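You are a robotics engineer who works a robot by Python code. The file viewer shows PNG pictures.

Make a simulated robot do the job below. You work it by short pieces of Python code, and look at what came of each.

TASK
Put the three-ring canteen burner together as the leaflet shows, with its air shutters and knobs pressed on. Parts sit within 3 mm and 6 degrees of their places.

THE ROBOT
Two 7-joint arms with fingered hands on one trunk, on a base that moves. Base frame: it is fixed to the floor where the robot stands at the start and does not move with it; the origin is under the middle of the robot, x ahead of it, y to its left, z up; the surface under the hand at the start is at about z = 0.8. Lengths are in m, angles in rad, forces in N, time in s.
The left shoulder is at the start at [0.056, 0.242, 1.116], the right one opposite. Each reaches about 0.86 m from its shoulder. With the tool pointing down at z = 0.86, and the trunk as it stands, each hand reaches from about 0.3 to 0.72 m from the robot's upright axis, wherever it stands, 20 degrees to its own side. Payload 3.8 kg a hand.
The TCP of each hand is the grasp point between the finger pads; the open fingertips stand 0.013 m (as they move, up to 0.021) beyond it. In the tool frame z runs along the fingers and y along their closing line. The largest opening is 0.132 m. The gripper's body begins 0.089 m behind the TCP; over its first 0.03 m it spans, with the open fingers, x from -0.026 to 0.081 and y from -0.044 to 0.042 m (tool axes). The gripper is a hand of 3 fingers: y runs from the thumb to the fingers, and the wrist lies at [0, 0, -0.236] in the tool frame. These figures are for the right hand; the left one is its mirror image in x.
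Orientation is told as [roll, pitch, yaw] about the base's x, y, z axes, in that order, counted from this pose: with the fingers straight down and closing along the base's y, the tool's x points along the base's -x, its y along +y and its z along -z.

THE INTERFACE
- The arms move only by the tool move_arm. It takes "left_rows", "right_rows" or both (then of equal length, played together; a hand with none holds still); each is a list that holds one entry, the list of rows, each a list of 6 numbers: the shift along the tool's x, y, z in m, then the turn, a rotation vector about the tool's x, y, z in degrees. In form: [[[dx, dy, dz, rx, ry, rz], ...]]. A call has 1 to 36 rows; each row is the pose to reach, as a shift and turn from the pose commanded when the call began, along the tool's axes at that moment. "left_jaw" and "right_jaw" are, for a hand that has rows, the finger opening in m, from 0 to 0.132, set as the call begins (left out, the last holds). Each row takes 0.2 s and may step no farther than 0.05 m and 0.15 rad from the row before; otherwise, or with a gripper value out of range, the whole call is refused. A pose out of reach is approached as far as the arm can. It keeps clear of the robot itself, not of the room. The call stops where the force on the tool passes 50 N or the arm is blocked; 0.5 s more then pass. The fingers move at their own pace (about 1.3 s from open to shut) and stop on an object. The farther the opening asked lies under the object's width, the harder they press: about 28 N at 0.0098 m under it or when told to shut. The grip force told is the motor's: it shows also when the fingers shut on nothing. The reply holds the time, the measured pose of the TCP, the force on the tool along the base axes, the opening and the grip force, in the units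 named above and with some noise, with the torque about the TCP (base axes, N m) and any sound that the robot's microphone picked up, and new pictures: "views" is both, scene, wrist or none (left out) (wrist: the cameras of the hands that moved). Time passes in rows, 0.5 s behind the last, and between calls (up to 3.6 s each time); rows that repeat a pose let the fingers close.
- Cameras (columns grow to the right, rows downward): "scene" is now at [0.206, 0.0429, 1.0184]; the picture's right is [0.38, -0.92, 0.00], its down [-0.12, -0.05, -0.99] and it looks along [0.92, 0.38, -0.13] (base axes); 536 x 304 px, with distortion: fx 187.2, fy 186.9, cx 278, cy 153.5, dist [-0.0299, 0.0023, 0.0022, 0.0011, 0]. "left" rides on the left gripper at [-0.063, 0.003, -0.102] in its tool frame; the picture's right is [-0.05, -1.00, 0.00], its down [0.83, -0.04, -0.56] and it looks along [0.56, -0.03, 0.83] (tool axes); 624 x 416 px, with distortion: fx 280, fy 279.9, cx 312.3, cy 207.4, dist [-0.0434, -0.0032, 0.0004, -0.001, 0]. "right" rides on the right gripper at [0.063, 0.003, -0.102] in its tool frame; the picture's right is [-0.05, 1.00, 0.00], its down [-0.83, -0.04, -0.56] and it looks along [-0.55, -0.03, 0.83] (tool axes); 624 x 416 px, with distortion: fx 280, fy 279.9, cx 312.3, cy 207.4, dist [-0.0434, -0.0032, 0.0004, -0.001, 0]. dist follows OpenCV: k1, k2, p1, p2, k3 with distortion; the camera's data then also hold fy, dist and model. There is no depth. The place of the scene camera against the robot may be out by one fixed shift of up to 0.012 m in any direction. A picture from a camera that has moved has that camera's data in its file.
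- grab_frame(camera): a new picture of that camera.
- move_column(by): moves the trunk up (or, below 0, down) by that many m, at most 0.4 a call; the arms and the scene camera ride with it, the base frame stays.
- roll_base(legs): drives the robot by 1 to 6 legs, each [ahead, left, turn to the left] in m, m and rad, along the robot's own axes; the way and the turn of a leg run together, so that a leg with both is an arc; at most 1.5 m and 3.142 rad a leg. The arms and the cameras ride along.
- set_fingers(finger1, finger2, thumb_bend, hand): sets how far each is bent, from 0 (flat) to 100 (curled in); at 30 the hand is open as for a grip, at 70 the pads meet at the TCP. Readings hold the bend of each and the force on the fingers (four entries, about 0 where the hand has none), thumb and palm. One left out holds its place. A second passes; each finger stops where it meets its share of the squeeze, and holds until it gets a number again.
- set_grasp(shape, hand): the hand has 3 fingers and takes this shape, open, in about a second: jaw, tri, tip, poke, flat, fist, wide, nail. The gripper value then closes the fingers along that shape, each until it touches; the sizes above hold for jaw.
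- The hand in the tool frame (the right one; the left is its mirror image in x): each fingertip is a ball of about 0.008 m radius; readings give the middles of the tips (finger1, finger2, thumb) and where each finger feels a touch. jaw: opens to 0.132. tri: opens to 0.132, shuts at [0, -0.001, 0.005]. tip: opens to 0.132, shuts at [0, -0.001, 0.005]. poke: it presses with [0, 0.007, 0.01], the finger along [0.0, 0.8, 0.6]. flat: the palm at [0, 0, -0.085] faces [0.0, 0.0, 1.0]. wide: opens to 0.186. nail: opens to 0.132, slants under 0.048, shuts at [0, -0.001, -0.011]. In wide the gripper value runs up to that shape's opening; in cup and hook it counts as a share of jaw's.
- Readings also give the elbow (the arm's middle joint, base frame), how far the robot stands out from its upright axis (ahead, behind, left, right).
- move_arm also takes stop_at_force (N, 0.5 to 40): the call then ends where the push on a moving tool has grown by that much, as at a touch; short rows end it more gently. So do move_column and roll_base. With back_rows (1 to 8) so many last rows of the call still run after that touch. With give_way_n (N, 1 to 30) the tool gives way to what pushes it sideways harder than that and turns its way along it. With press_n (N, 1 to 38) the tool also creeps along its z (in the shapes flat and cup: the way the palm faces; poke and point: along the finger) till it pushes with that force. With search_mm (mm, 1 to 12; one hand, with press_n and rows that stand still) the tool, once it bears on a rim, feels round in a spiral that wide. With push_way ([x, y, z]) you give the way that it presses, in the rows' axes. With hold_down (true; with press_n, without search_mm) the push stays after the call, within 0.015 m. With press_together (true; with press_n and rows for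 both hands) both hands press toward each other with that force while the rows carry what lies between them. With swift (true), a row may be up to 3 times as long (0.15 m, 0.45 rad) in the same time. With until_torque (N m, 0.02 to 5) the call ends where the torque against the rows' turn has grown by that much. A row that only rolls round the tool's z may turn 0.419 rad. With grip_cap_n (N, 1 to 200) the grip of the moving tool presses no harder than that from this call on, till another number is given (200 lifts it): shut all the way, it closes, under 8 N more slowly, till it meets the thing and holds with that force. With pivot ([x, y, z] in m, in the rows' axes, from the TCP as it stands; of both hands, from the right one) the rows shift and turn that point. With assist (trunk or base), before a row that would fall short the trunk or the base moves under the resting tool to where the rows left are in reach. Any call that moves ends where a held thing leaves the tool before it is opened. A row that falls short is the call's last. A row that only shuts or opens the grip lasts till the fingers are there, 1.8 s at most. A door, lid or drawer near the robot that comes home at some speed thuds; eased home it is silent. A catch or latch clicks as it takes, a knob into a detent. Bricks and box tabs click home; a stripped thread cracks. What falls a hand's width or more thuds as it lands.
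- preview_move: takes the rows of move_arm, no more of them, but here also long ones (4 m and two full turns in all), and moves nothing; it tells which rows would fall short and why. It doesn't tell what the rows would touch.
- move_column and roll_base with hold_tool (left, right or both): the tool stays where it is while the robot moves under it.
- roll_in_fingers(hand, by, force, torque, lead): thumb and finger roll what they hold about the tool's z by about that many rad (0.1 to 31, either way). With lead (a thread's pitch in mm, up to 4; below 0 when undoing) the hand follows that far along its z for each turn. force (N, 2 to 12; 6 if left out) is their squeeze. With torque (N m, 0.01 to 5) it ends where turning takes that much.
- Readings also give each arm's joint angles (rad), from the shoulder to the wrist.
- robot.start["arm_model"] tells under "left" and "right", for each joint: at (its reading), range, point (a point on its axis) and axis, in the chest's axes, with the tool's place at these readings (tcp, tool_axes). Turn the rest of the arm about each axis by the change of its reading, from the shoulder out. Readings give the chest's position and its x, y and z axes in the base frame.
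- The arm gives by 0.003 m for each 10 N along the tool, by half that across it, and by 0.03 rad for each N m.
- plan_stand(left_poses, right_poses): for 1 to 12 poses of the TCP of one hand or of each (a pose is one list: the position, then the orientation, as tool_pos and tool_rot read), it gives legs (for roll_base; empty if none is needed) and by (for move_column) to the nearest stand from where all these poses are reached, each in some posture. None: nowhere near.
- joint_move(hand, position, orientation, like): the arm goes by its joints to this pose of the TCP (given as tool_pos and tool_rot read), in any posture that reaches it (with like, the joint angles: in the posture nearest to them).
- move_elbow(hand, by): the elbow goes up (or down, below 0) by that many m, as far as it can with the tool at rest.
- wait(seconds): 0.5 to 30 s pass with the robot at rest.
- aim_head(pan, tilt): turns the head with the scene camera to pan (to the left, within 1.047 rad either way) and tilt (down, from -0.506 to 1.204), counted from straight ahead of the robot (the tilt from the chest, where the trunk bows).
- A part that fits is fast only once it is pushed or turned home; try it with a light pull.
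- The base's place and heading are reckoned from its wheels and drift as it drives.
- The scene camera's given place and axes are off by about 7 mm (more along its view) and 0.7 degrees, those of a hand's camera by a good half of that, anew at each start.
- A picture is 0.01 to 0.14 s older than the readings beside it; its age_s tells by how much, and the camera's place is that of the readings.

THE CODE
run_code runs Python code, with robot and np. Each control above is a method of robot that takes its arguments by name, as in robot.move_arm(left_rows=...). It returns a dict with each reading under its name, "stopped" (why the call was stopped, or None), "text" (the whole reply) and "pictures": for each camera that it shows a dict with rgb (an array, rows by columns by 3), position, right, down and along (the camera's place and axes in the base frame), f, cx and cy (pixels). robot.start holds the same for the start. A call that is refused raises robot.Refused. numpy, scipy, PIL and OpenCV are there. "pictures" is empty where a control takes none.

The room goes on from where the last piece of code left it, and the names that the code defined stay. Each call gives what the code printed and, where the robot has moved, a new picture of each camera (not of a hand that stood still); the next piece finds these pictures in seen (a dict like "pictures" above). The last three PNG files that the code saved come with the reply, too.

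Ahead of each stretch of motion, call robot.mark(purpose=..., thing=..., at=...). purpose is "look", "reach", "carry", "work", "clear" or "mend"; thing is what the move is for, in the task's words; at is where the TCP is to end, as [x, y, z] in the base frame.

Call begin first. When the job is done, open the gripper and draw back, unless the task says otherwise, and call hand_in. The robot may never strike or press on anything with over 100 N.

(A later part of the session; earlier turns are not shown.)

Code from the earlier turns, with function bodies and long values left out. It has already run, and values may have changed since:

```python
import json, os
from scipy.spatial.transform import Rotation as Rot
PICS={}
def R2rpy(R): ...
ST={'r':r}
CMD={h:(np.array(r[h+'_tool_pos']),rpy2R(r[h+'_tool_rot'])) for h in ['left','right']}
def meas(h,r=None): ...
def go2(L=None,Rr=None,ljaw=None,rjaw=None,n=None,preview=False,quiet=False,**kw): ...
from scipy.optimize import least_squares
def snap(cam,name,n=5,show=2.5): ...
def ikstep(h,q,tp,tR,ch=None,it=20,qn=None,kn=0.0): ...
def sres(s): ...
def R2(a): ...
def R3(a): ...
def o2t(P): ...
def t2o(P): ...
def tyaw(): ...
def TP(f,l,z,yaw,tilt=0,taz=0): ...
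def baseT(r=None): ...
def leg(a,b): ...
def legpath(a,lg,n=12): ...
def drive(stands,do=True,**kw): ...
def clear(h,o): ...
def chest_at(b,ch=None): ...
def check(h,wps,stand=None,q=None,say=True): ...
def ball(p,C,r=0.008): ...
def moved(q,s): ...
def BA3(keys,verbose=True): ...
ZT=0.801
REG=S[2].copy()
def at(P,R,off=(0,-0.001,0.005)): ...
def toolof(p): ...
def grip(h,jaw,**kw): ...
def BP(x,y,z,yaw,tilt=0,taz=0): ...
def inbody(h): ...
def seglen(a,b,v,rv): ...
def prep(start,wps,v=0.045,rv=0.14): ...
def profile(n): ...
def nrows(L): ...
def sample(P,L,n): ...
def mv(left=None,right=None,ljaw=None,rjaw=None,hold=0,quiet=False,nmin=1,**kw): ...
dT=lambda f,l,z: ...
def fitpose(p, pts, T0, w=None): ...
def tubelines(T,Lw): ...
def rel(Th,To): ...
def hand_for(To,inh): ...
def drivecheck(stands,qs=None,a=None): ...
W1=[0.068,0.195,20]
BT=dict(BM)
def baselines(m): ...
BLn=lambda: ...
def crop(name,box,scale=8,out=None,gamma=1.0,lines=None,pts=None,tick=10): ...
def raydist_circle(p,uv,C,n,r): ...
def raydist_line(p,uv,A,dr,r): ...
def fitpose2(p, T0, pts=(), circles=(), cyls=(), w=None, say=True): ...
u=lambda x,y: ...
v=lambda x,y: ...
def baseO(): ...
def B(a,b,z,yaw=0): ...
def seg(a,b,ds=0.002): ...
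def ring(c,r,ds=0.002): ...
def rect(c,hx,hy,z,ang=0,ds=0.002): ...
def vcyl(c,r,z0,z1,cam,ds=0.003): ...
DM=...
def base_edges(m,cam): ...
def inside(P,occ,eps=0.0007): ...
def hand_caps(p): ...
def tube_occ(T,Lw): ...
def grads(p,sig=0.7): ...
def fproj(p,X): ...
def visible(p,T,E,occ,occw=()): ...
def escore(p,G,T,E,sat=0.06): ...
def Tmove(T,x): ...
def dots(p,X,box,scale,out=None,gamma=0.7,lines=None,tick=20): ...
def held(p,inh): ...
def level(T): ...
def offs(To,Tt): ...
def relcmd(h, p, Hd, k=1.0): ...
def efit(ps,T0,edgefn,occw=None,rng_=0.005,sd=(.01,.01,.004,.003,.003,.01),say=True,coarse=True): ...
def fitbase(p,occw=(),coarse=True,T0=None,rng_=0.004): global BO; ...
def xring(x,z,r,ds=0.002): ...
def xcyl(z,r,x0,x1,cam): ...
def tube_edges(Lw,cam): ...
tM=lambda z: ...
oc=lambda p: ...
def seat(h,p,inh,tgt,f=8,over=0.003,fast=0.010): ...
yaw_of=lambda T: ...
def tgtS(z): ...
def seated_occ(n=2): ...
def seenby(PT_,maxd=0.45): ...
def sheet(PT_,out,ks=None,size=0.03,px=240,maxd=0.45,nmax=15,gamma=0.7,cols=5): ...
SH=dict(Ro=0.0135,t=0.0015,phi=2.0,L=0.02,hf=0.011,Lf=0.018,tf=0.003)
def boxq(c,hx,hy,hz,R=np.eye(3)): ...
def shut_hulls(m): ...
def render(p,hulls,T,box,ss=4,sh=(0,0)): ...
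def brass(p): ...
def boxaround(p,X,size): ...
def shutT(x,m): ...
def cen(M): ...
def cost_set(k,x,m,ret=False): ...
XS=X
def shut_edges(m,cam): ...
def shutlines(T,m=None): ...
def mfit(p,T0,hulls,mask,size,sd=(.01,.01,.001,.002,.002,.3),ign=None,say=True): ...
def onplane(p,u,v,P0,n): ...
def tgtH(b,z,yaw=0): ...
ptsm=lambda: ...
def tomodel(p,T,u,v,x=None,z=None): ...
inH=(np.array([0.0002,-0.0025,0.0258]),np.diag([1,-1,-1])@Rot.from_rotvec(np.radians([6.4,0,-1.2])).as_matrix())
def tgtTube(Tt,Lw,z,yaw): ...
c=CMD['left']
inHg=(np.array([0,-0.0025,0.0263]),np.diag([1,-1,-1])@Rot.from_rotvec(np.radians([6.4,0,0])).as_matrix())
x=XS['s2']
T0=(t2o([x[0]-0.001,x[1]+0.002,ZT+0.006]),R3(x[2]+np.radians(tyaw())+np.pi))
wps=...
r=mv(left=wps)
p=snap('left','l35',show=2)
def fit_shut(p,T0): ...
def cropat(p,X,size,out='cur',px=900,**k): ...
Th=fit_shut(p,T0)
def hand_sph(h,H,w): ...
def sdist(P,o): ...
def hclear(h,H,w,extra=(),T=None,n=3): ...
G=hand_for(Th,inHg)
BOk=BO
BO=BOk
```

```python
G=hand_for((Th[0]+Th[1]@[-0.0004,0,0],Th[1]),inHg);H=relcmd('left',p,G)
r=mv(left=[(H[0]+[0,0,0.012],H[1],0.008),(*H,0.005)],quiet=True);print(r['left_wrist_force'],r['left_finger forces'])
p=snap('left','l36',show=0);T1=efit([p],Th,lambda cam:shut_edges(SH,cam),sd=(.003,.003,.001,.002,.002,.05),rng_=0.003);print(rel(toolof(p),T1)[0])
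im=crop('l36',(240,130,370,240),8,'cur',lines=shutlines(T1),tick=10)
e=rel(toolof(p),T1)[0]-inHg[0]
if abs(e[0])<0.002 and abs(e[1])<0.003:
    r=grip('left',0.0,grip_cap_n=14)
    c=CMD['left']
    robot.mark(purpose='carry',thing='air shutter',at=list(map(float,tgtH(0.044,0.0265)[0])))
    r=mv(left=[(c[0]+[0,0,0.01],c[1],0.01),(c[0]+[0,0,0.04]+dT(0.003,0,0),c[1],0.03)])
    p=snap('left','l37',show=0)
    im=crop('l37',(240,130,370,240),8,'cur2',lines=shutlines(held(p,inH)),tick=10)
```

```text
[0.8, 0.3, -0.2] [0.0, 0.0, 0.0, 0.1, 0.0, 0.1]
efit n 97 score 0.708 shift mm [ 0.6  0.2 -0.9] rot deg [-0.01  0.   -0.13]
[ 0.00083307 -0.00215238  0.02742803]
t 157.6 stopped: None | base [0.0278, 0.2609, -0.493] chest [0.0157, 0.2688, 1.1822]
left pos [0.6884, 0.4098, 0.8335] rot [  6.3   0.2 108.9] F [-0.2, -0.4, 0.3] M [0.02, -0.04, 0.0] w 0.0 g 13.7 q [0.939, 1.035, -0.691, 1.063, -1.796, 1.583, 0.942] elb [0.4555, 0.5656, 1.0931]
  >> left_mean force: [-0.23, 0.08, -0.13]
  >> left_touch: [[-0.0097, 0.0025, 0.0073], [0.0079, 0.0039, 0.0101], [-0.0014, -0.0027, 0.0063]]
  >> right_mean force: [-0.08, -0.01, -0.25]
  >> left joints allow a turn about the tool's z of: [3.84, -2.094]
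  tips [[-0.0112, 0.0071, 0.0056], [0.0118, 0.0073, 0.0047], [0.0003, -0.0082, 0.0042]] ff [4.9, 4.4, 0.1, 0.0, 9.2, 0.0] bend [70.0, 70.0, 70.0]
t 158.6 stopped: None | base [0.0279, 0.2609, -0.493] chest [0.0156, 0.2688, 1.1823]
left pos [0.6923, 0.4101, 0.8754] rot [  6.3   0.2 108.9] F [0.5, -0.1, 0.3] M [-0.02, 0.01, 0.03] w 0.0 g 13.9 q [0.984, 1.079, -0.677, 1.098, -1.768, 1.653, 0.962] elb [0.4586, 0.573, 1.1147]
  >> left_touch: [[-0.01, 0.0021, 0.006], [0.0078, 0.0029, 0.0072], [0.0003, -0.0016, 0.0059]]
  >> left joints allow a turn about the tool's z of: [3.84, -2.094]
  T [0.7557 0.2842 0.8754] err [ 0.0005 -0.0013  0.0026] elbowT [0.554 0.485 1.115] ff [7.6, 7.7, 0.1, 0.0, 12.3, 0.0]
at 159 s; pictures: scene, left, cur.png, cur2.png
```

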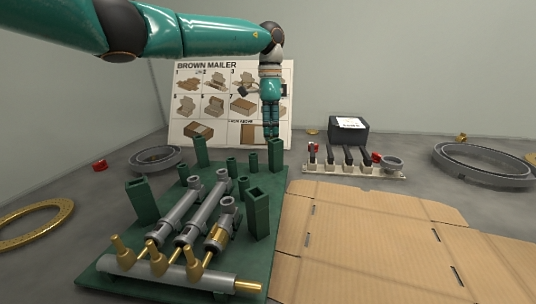

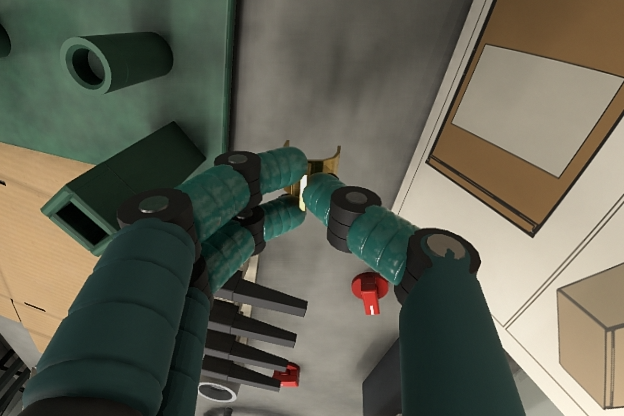

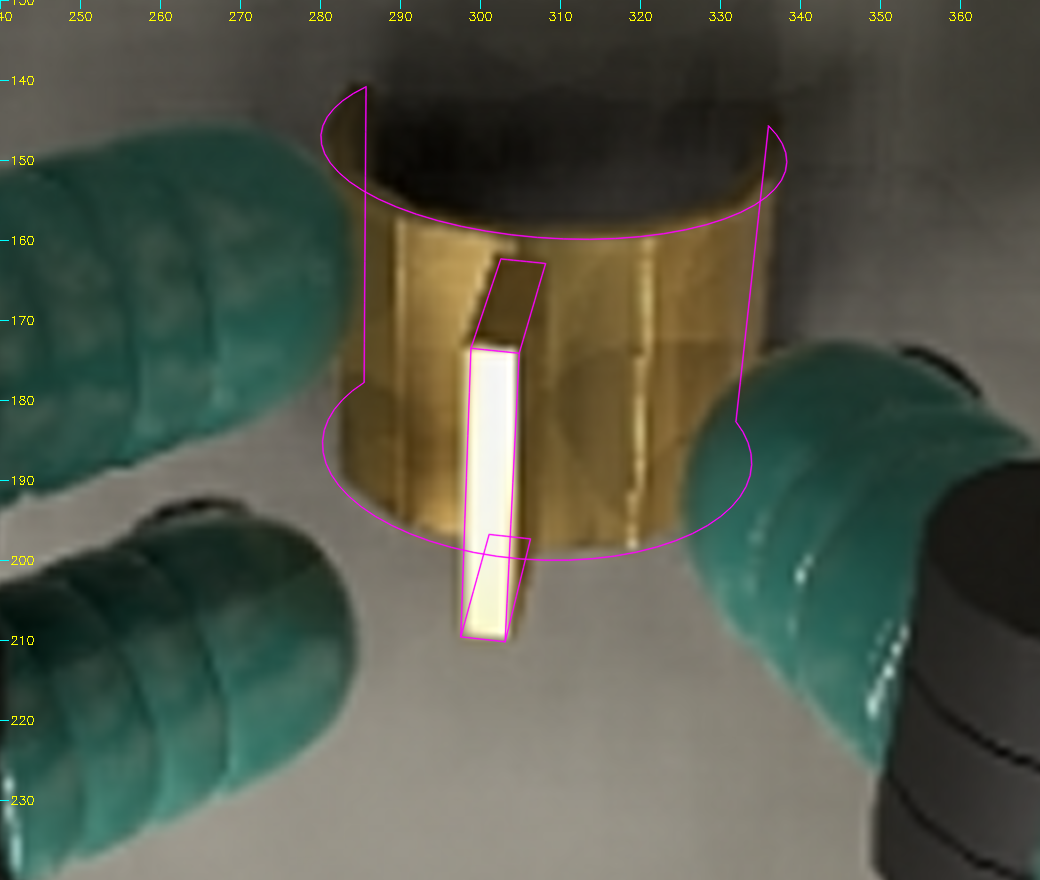

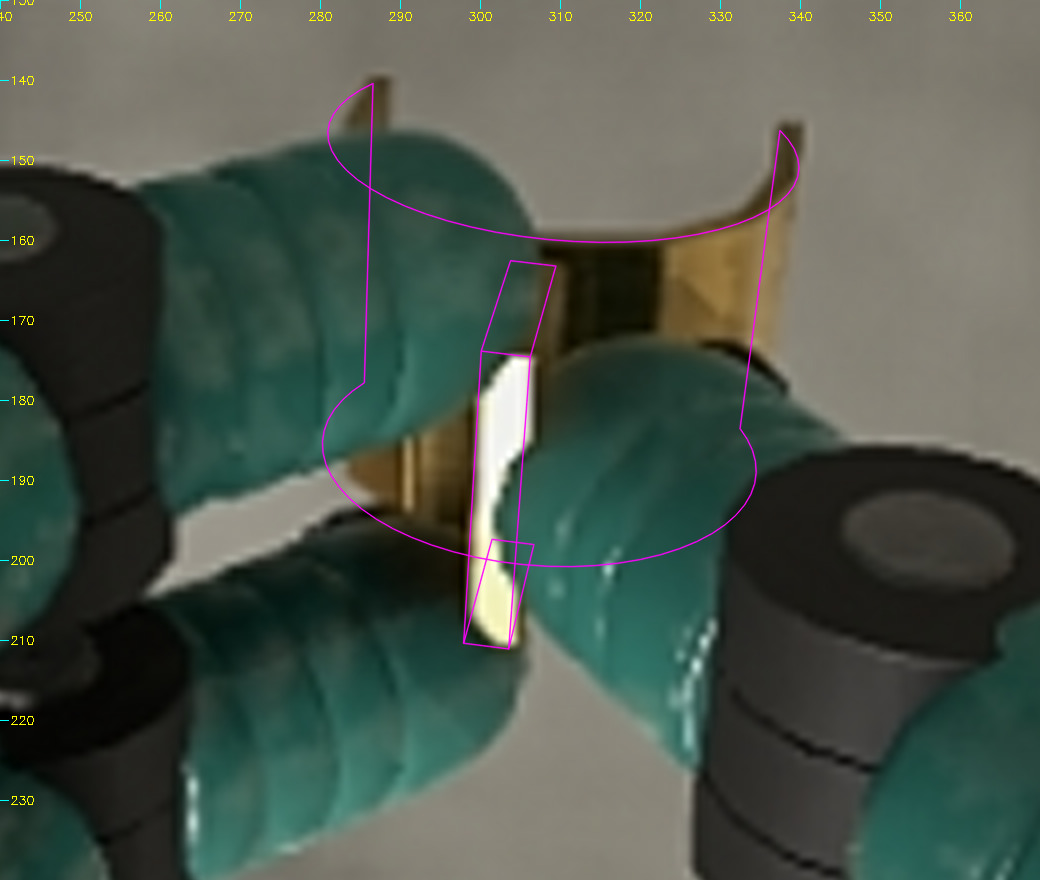

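```python
inH=(np.array([0.0002,-0.0029,0.0260]),np.diag([1,-1,-1])@Rot.from_rotvec(np.radians([7.0,0,-0.6])).as_matrix())
BO=level(BO)
Hh=hand_for(tgtH(0.044,0.027,0),inH);print(o2t(Hh[0]),np.degrees(R2rpy(Hh[1])),hclear('left',hand_for(tgtH(0.044,0,0),inH),0.017))
c=CMD['left']
wps=[(c[0]+[0,0,0.075],c[1]),TP(0.6,0.34,0.96,145),(Hh[0]+[0,0,0.065]+dT(0.01,-0.004,0),Hh[1]),(Hh[0]+[0,0,0.012],Hh[1],0.025),(*Hh,0.008)]
check('left',[w[:2] for w in wps]);x=go2(L=[w[:2] for w in wps],preview=True)
assert 'every row is in reach' in x['text']
r=mv(left=wps)
p=snap('left','l38',show=0)
fitbase(p,seated_occ(3),rng_=0.004)
print(offs(held(p,inH),tgtH(0.044,0,0)))
im=dots(p,efit.items[0][1],(150,30,470,270),4,'cur',lines=shutlines(held(p,inH))+[(l,(0,255,255)) for l in tubelines(B(DM['F1a'],0.044,0),0.1026)+shutlines(tgtH(-0.044,0))],tick=20)
```

```text
[0.44110863 0.39952213 0.89001739] [ 6.99987273e+00 -3.66060152e-02 -1.69303828e+02] [(9.6, 'th1', 'box', [-0.095, 0.095]), (26.4, 'f-0', 'cyl', [-0.186, 0.044]), (26.8, 'f-0', 'cyl', [-0.186, 0.0])]
left err max 0.0195/0.051 end 0.0145 q [-0.37  2.57 -0.33  2.51 -1.42  0.16  3.  ] elbowT [0.446 0.513 1.41 ] {'mleaf': (0.071, 'tips'), 'leftwall': (0.119, 'elbow')}
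14 rows: left hand would fall short: row 12, 13, 14 (row 12: joint 2, 4 at its end (1 is at the shoulder); short by 0.013 m and 0.052 rad; the last pose is in reach with the trunk moved by -0.25 m; with assist the robot looks for a place from which the rows are in reach)
left fingertips at the last pose, as now bent (base frame): [[0.352, 0.459, 0.885], [0.376, 0.464, 0.885], [0.361, 0.476, 0.885]]
Traceback (most recent call last):
  File "code112", line 7, in <module>
    assert 'every row is in reach' in x['text']
           ^^^^^^^^^^^^^^^^^^^^^^^^^^^^^^^^^^^^
AssertionError
at 159 s; pictures: scene
```

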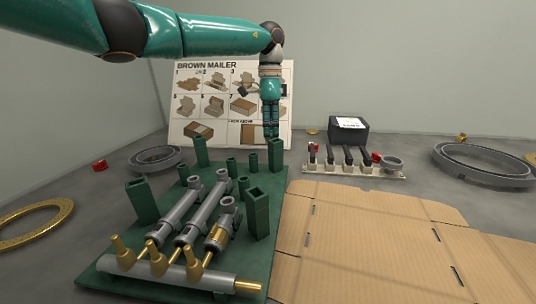

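```python
Hp=TP(0.53,0.35,0.965,165)
q_=check('left',[(c[0]+[0,0,0.075],c[1]),Hp])
a=baseT();out=[]
for s_ in legpath(a,leg(a,W1),12):
    q_,ep,er,pts=ikstep('left',q_,*Hp,chest_at(s_));out.append((q_,ep,er,pts,*Hp))
print(max(o[1] for o in out),q_.round(2),clear('left',out),o2t(pts[3]))
check('left',[(Hh[0]+[0,0,0.05],Hh[1]),hand_for(tgtH(0.044,0,0),inH)],stand=W1,q=q_)
drive([W1],do=False);drivecheck([W1],{'right':ST['r']['right_joint angles']})
for k in ('lf1','lf2'): print(k,PICS[k]['rgb'].shape)
im=crop('lf2',(0,0,PICS['lf2']['rgb'].shape[1],PICS['lf2']['rgb'].shape[0]),3,'cur',tick=100)
print([f for f in os.listdir('.') if f.endswith('.png')])
```

```text
left err max 0.0000/0.000 end 0.0000 q [ 0.46  1.71 -0.31  2.31 -1.46  1.48  2.81] elbowT [0.481 0.644 1.226] {'mleaf': (0.071, 'tips')}
1.542813797578008e-05 [ 1.46  0.38 -0.94  1.34 -1.85  1.82  2.13] {} [0.31095269 0.54306866 1.13689899]
left err max 0.0000/0.000 end 0.0000 q [ 1.08  0.62 -0.9   1.76 -1.92  1.69  2.43] elbowT [0.224 0.629 1.049] {}
leg [ 0.002 -0.061  1.017] min clearance table, mailer [0.153 0.028]
arms on the drive: {('right', 'leaflet'): (0.098, 'elbow')}
lf1 (416, 624, 3)
lf2 (416, 624, 3)
['lf2a.png', 'l1.png', 'h_d.png', 'l21.png', 'h_l.png', 'h_c.png', 'r1.png', 'l2.png', 'lf2c.png', 'l6.png', 'lf2b.png', 'cur.png', 'lf1c.png', 'l9.png', 'c2.png', 'sh1.png', 'l35.png', 'sh3.png', 'r6.png', 's2.png', 'cur2.png', 'l29.png', 'shfit.png', 's1.png', 'l22.png', 'o1.png', 'l0.png', 'lf1.png', 'lf2.png', 'l13.png', 'h_r.png', 'lf2d.png', 'c1.png', 'lf1d.png', 'c3.png', 'l11.png', 'lf1b.png', 'o2.png', 'l12.png', 'r0.png', 'lf1a.png', 'l8.png', 'sh2.png', 'l7.png']
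at 159 s; pictures: cur.png
```

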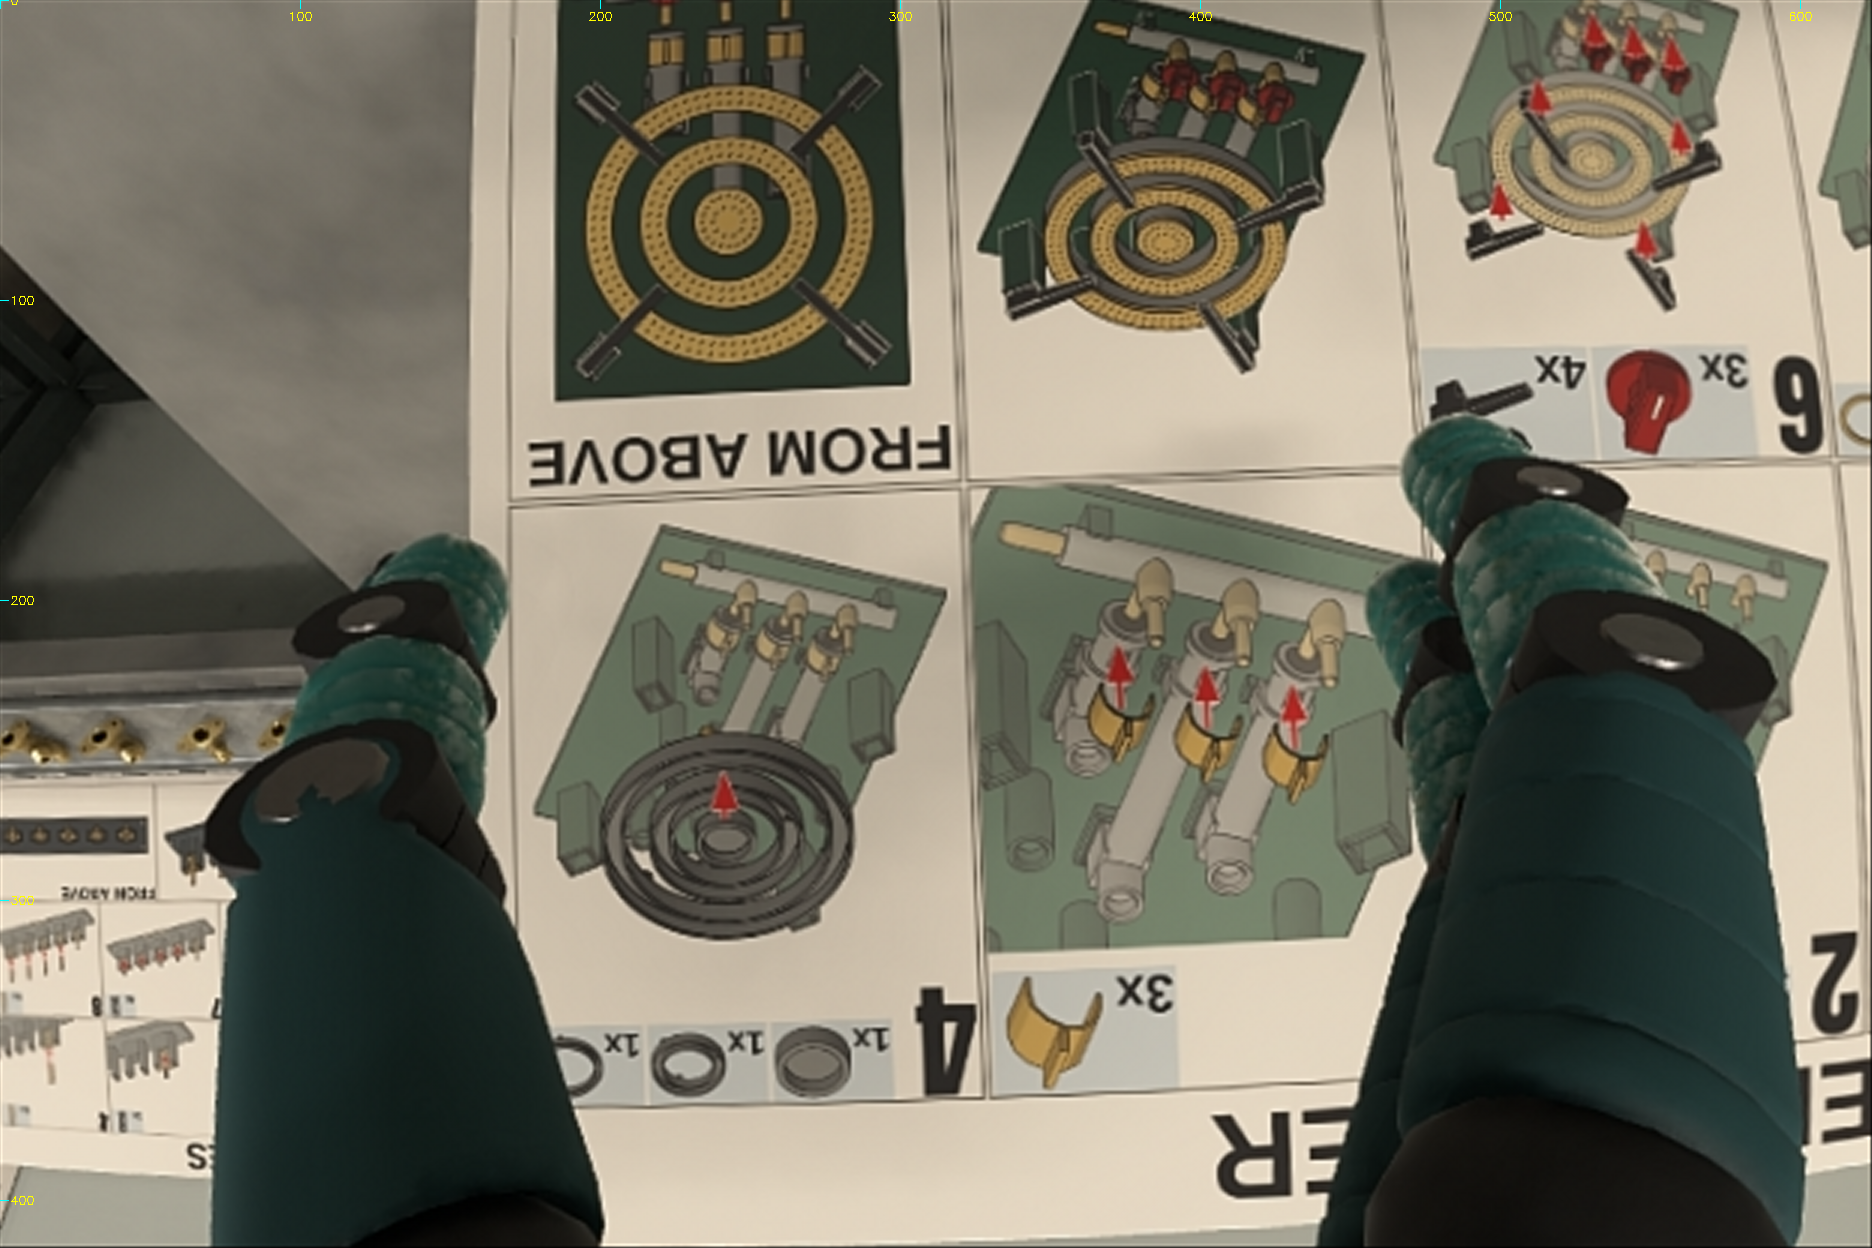

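```python
Hp=TP(0.55,0.35,0.965,160)
r=mv(left=[(c[0]+[0,0,0.075],c[1]),Hp],quiet=True)
r=drive([W1],hold_tool='left')
p=snap('left','l39',show=0)
fitbase(p,seated_occ(3),rng_=0.008)
im=dots(p,efit.items[0][1],(0,0,624,416),2,'cur',lines=shutlines(held(p,inH))+[(l,(0,255,255)) for l in tubelines(B(DM['F1a'],0.044,0),0.1026)+shutlines(tgtH(-0.044,0))],tick=50)
```

```text
leg [ 0.002 -0.061  1.017] min clearance table, mailer [0.153 0.028]
t 169.6 stopped: None | base [0.0289, 0.2035, 0.479] chest [0.0141, 0.1944, 1.183]
left pos [0.4854, 0.4209, 0.9652] rot [  0.    0.  167.4] F [-0.6, 0.8, 0.1] M [0.0, 0.01, -0.03] w 0.0 g 13.9 q [1.501, 0.351, -0.965, 1.222, -1.843, 1.778, 1.97] elb [0.2304, 0.5672, 1.1495]
right pos [0.4837, 0.1931, 1.0189] rot [ -0.2   0.1 -17.8] F [0.3, -0.6, -0.8] M [0.0, -0.01, -0.01] w 0.027 g 0.0 q [1.382, 1.196, -0.969, 2.021, 1.684, -1.709, 0.354] elb [0.4677, -0.1015, 1.2117]
  >> left_touch: [[-0.0095, 0.0018, 0.0049], [0.0077, 0.0019, 0.0073], [-0.0019, -0.0012, 0.0047]]
stand (table coords) [ 0.066  0.196 17.405]
efit n 1075 score 0.617 shift mm [ 0.4 -4.1 -0.6] rot deg [ 0.02  0.13 -0.55]
at 170 s; pictures: scene, right, left, cur.png
```

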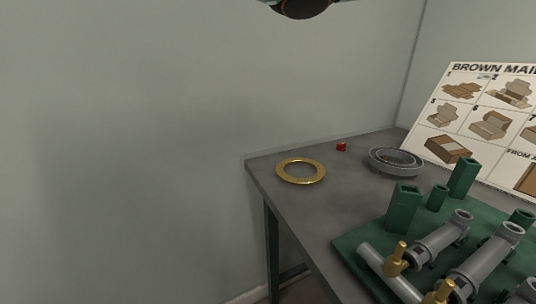

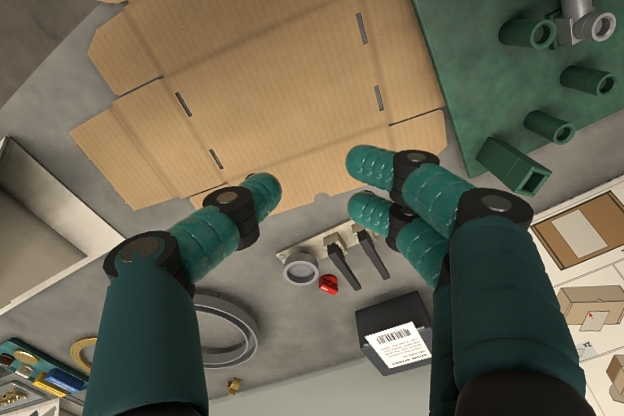

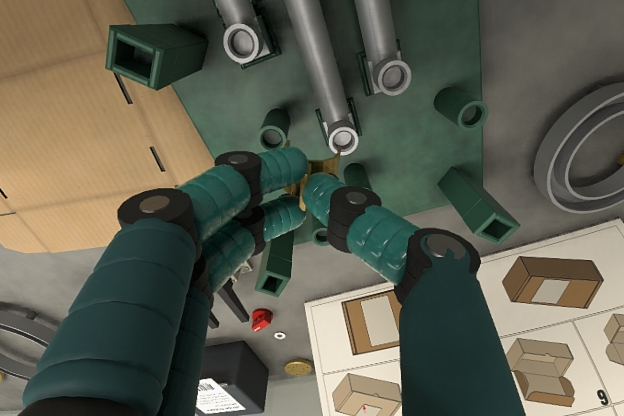

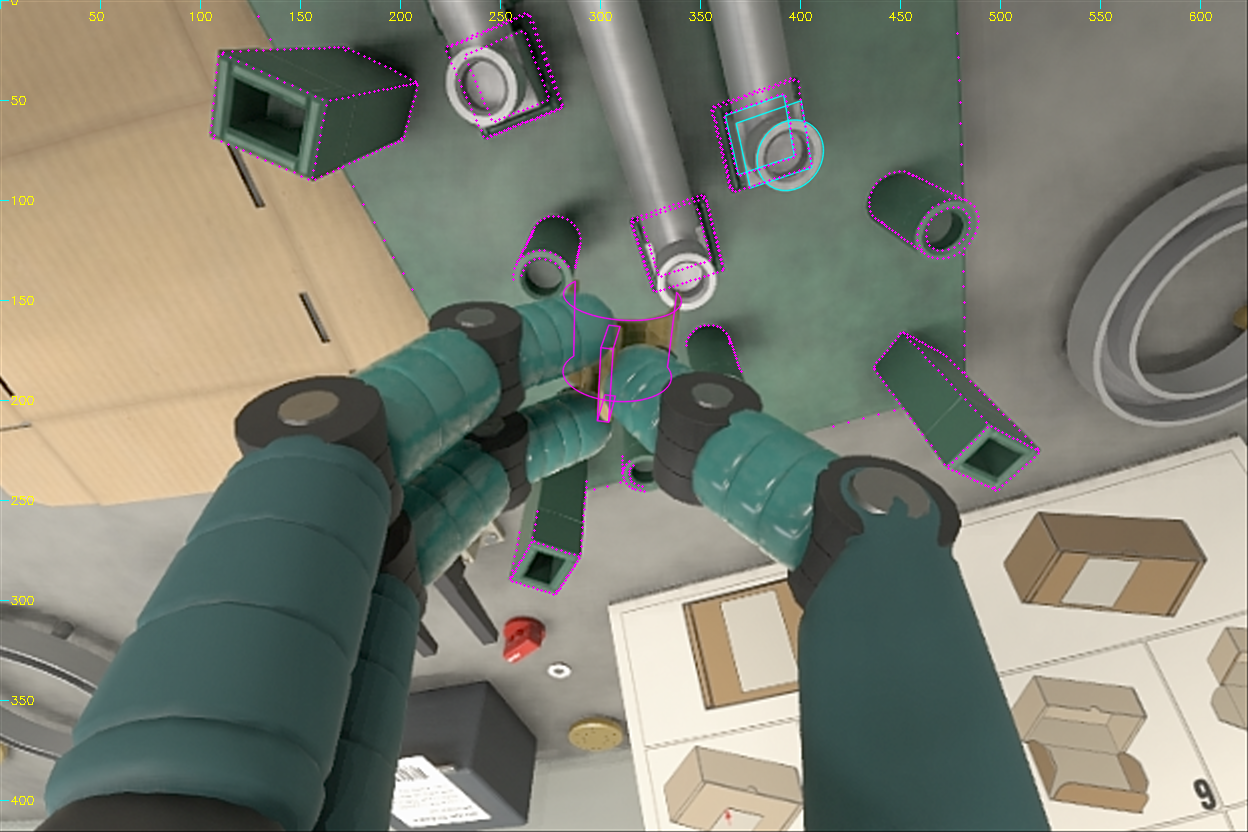

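```python
print(BT,o2t(BO[0]),yaw_of(BO))
def rereg():
    global REG
    def res(x):
        global REG
        REG=x;b=baseO();return np.r_[(b[0]-BO[0])[:2],0.2*np.radians(((yaw_of(b)-yaw_of(BO))+180)%360-180)]
    s=least_squares(res,REG.copy(),x_scale=0.001);res(s.x);REG=s.x.copy();print('REG',REG.round(4),'stand',baseT().round(3))
rereg()
BO=level(BO)
Hh=hand_for(tgtH(0.044,0.020,0),inH);c=CMD['left']
wps=[(Hh[0]+[0,0,0.06]+dT(0.01,-0.004,0),Hh[1]),(Hh[0]+[0,0,0.012],Hh[1],0.02),(*Hh,0.005)]
check('left',[w[:2] for w in wps])
r=mv(left=wps)
p=snap('left','l40',show=0)
fitbase(p,seated_occ(3),rng_=0.004)
print(offs(held(p,inH),tgtH(0.044,0,0)))
im=dots(p,efit.items[0][1],(150,30,470,270),4,'cur',lines=shutlines(held(p,inH))+[(l,(0,255,255)) for l in tubelines(B(DM['F1a'],0.044,0),0.1026)+shutlines(tgtH(-0.044,0))],tick=20)
```

```text
{'x': np.float64(0.5750457024217657), 'y': np.float64(0.35109934032647044), 'z': np.float64(0.8161523606215194), 'yaw': np.float64(-0.0012640476669749656), 'a0': np.float64(-0.20362268002846498), 'a1': np.float64(0.1235304551887611), 'w': np.float64(0.1237943682396089), 'sa': np.float64(-0.1859920060597065), 'sp': np.float64(0.04390153649889459), 'hs': np.float64(0.07555100223484401), 'Rp': np.float64(0.13490977812554422), 'Lp': np.float64(0.028186474100579485), 'Wp': np.float64(0.022490072329526795), 'hp': np.float64(0.08089201689483466), 'hr': np.float64(0.04780137986025125), 'P1a': np.float64(0.011005646765832875), 'P1b': np.float64(0.09367021346461991), 'P2a': np.float64(0.05408404377510332), 'P2b': np.float64(0.0007673253319731785), 'P3a': np.float64(0.08358003535787059), 'P3b': np.float64(-0.043270733688040325), 'P4a': np.float64(-0.018427788997487697), 'P4b': np.float64(-0.05058199882311381), 'fo': np.float64(0.01631683780140456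), 'hf': np.float64(0.007035889652426707), 'F1a': np.float64(-0.0313679494543855), 'F3a': np.float64(-0.0834453378732163)} [0.57578816 0.35126093 0.81729661] -0.4927386280221935
REG [ 0.0049 -0.0025  0.0009] stand [ 0.067  0.193 17.825]
left err max 0.0000/0.000 end 0.0000 q [ 1.09  0.67 -0.88  1.8  -1.88  1.7   2.47] elbowT [0.231 0.631 1.062] {}
t 171.9 stopped: None | base [0.0289, 0.2035, 0.479] chest [0.0139, 0.1946, 1.1831]
left pos [0.3639, 0.4669, 0.8808] rot [   6.9   -0.2 -169.8] F [0.1, 0.4, 0.4] M [0.0, 0.03, -0.02] w 0.0 g 13.9 q [1.134, 0.705, -0.949, 1.805, -1.833, 1.642, 2.485] elb [0.12, 0.6693, 1.0799]
  >> left_touch: [[-0.0094, 0.0015, 0.005], [0.0077, 0.0016, 0.0065], [-0.0015, -0.0019, 0.0046]]
  >> left joints allow a turn about the tool's z of: [5.411, -0.698]
  T [0.4412 0.3963 0.8808] err [ 0.0001  0.0007 -0.0017] elbowT [0.235 0.637 1.08 ] ff [6.5, 7.2, 0.0, 0.0, 12.4, 0.1]
efit n 813 score 0.638 shift mm [0.6 0.2 1.6] rot deg [ 0.1  -0.09 -0.12]
(array([-0.3, -0.4, 19.2]), array([-0. ,  0.1,  0.2]))
at 172 s; pictures: scene, left, cur.png
```

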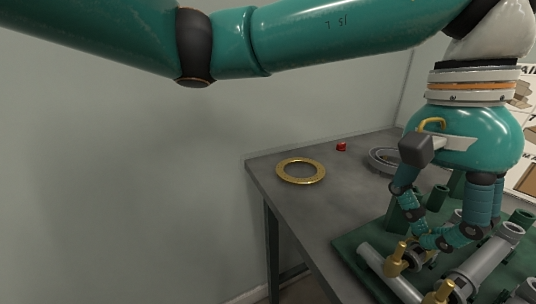

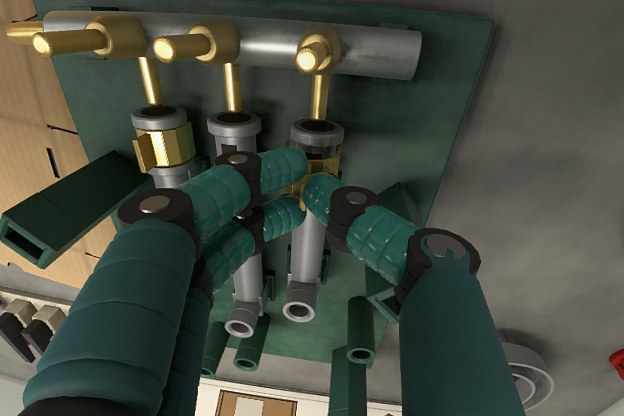

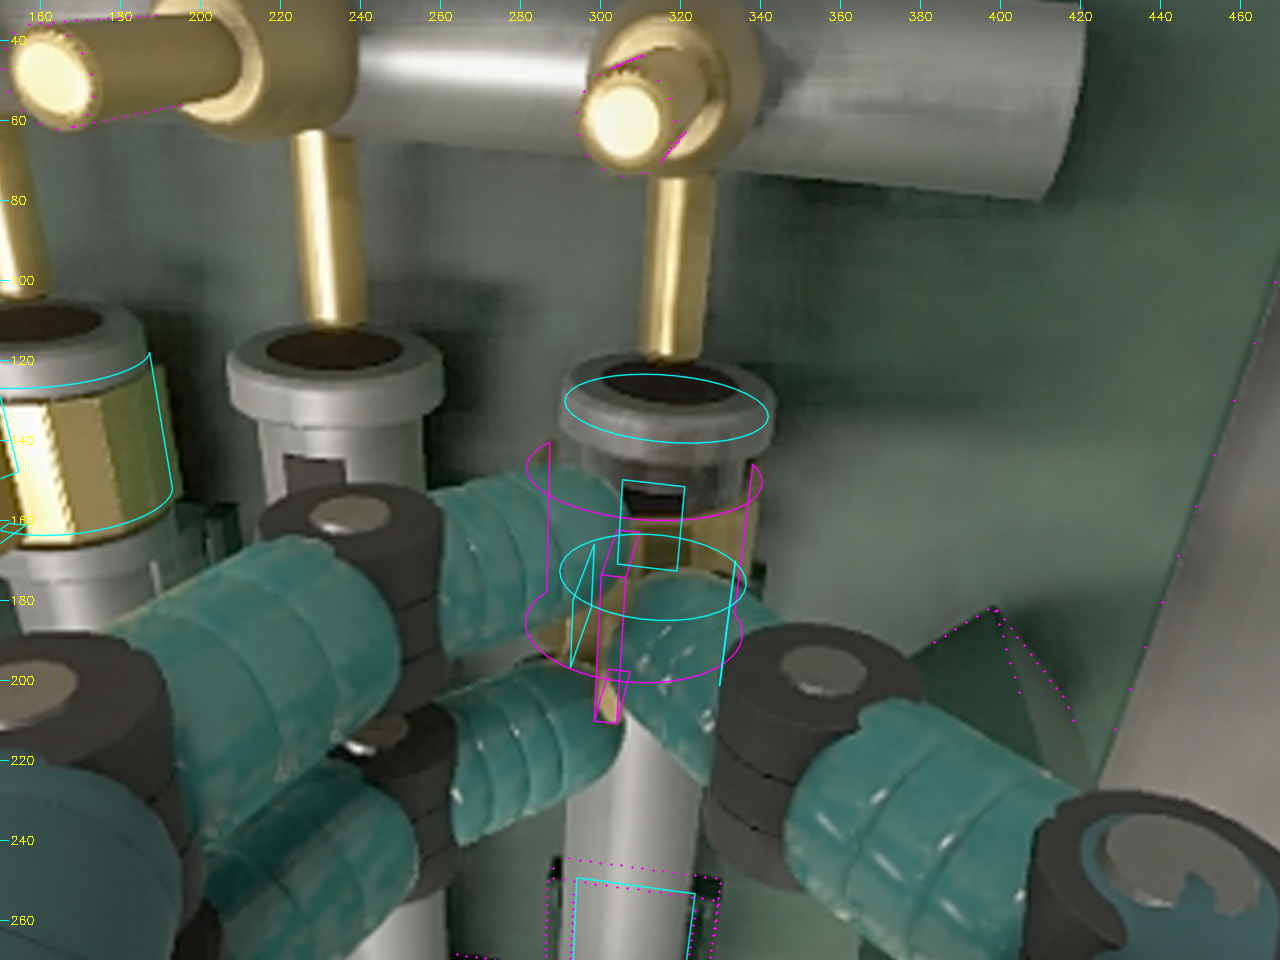

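```python
robot.mark(purpose='work',thing='air shutter',at=list(map(float,meas('left')[0]-[0,0,0.019])))
c=CMD['left'];z0=meas('left')[0][2];d=BO[1]@[0.0012,0.0003,0]
r=mv(left=[(c[0]+d-[0,0,0.005],c[1],0.003),(c[0]+d-[0,0,0.024],c[1],0.003)],stop_at_force=14)
print('went',z0-meas('left')[0][2])
p=snap('left','l41',show=0)
fitbase(p,seated_occ(3),rng_=0.002)
print(offs(held(p,inH),tgtH(0.044,0,0)))
im=crop(p,(230,80,390,230),7,'cur',lines=shutlines(tgtH(0.044,0,0)),tick=10)
```

```text
t 174.2 stopped: None | base [0.0289, 0.2035, 0.479] chest [0.0149, 0.1941, 1.1837]
left pos [0.365, 0.4663, 0.8618] rot [   7.     0.3 -169.8] F [-2.1, 0.4, 7.8] M [-0.05, -0.07, -0.04] w 0.0 g 14.1 q [1.108, 0.693, -0.972, 1.782, -1.869, 1.606, 2.464] elb [0.1172, 0.6676, 1.0676]
  >> left_touch: [[-0.0109, 0.0022, 0.0079], [0.0125, 0.0037, 0.0094], [0.0013, -0.0035, 0.0069]]
  >> left joints allow a turn about the tool's z of: [5.411, -0.698]
  >> heard: snap
  T [0.4422 0.3955 0.8618] err [ 0.0001 -0.0003  0.0033] elbowT [0.231 0.635 1.068] ff [8.5, 12.6, 0.0, 0.0, 14.7, 0.0]
went 0.019000000000000017
efit n 728 score 0.597 shift mm [ 0.2 -1.4 -0.6] rot deg [ 0.02 -0.1  -0.12]
(array([ 1.3, -0.8, -0.7]), array([-0.1, -0.2,  0.1]))
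at 174 s; pictures: scene, left, cur.png
```

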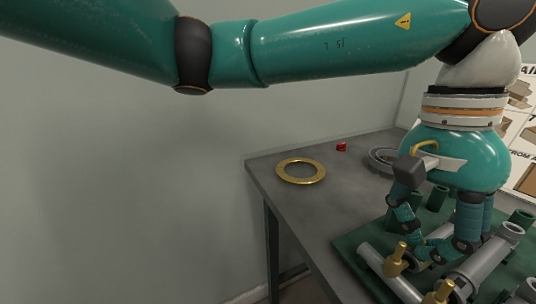

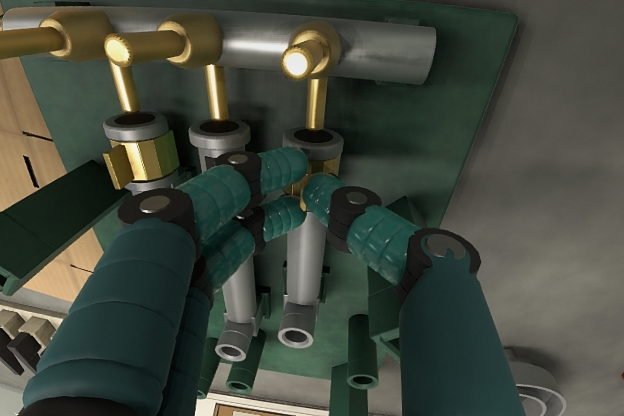

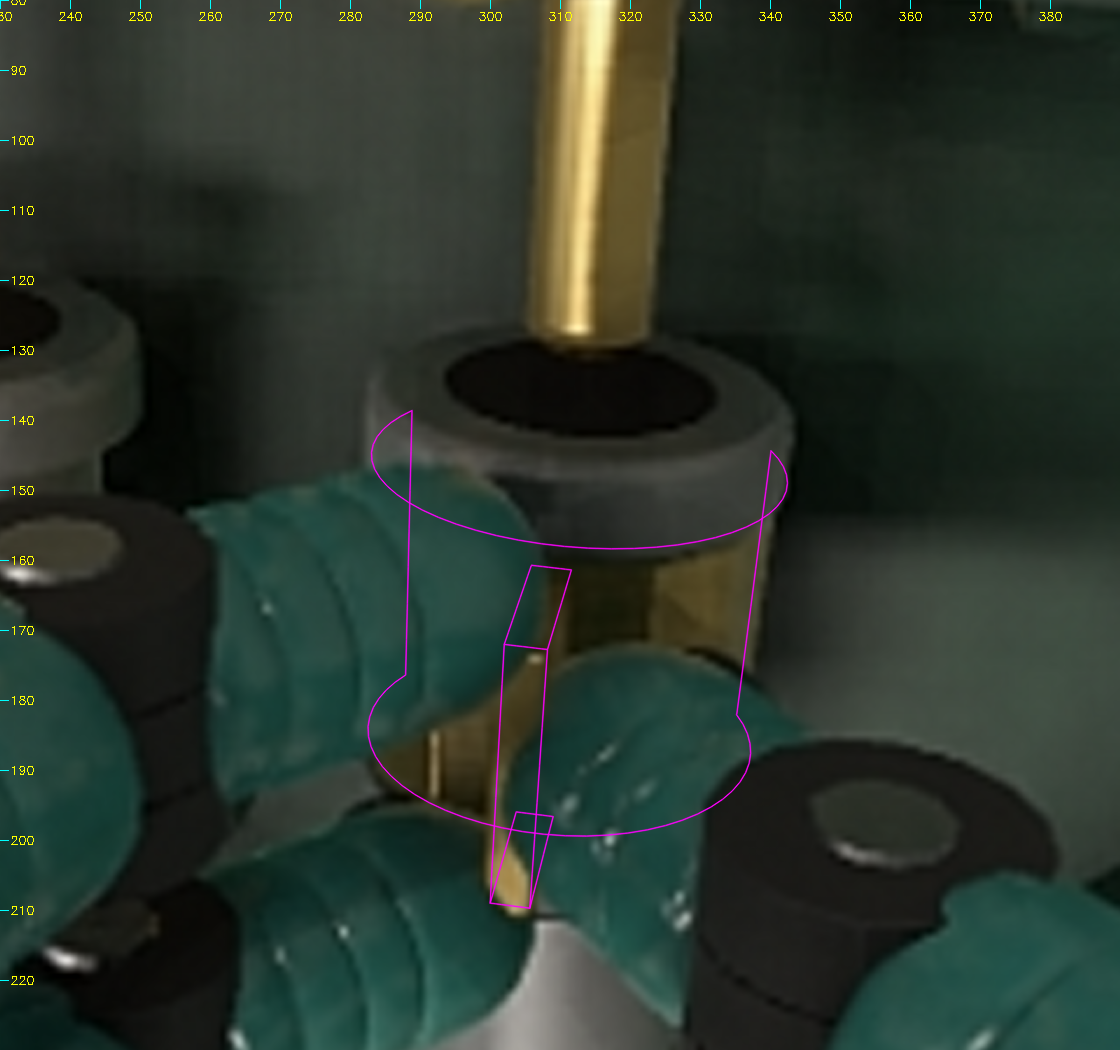

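```python
print([(d,k) for d,k,_ in seenby([0.755,-0.277,0.82],0.6)])
sheet([0.755,-0.277,0.82],'o1',ks=['l7','l8','l6','l5','r2','r1','r6','r0','l13','l14','l15','r5'],size=0.15,px=400,cols=3)
sheet([0.675,0.59,0.82],'o2',ks=['l29','l30','l31','l21','l22','l1','l2','l39','l25'],size=0.1,px=400,cols=3)
```

```text
[(0.229, 'l14'), (0.252, 'l5'), (0.259, 'l8'), (0.332, 'l7'), (0.342, 'l6'), (0.352, 'r17'), (0.412, 's1'), (0.453, 'l39'), (0.467, 'r2'), (0.482, 's7'), (0.486, 'start_scene'), (0.502, 'r3'), (0.506, 'r19'), (0.507, 'r18'), (0.509, 'lf2'), (0.533, 'h_r'), (0.543, 'r1'), (0.558, 'lf1'), (0.587, 'h_c'), (0.594, 'r0'), (0.596, 'start_right')]
at 174 s; pictures: o1.png, o2.png
```

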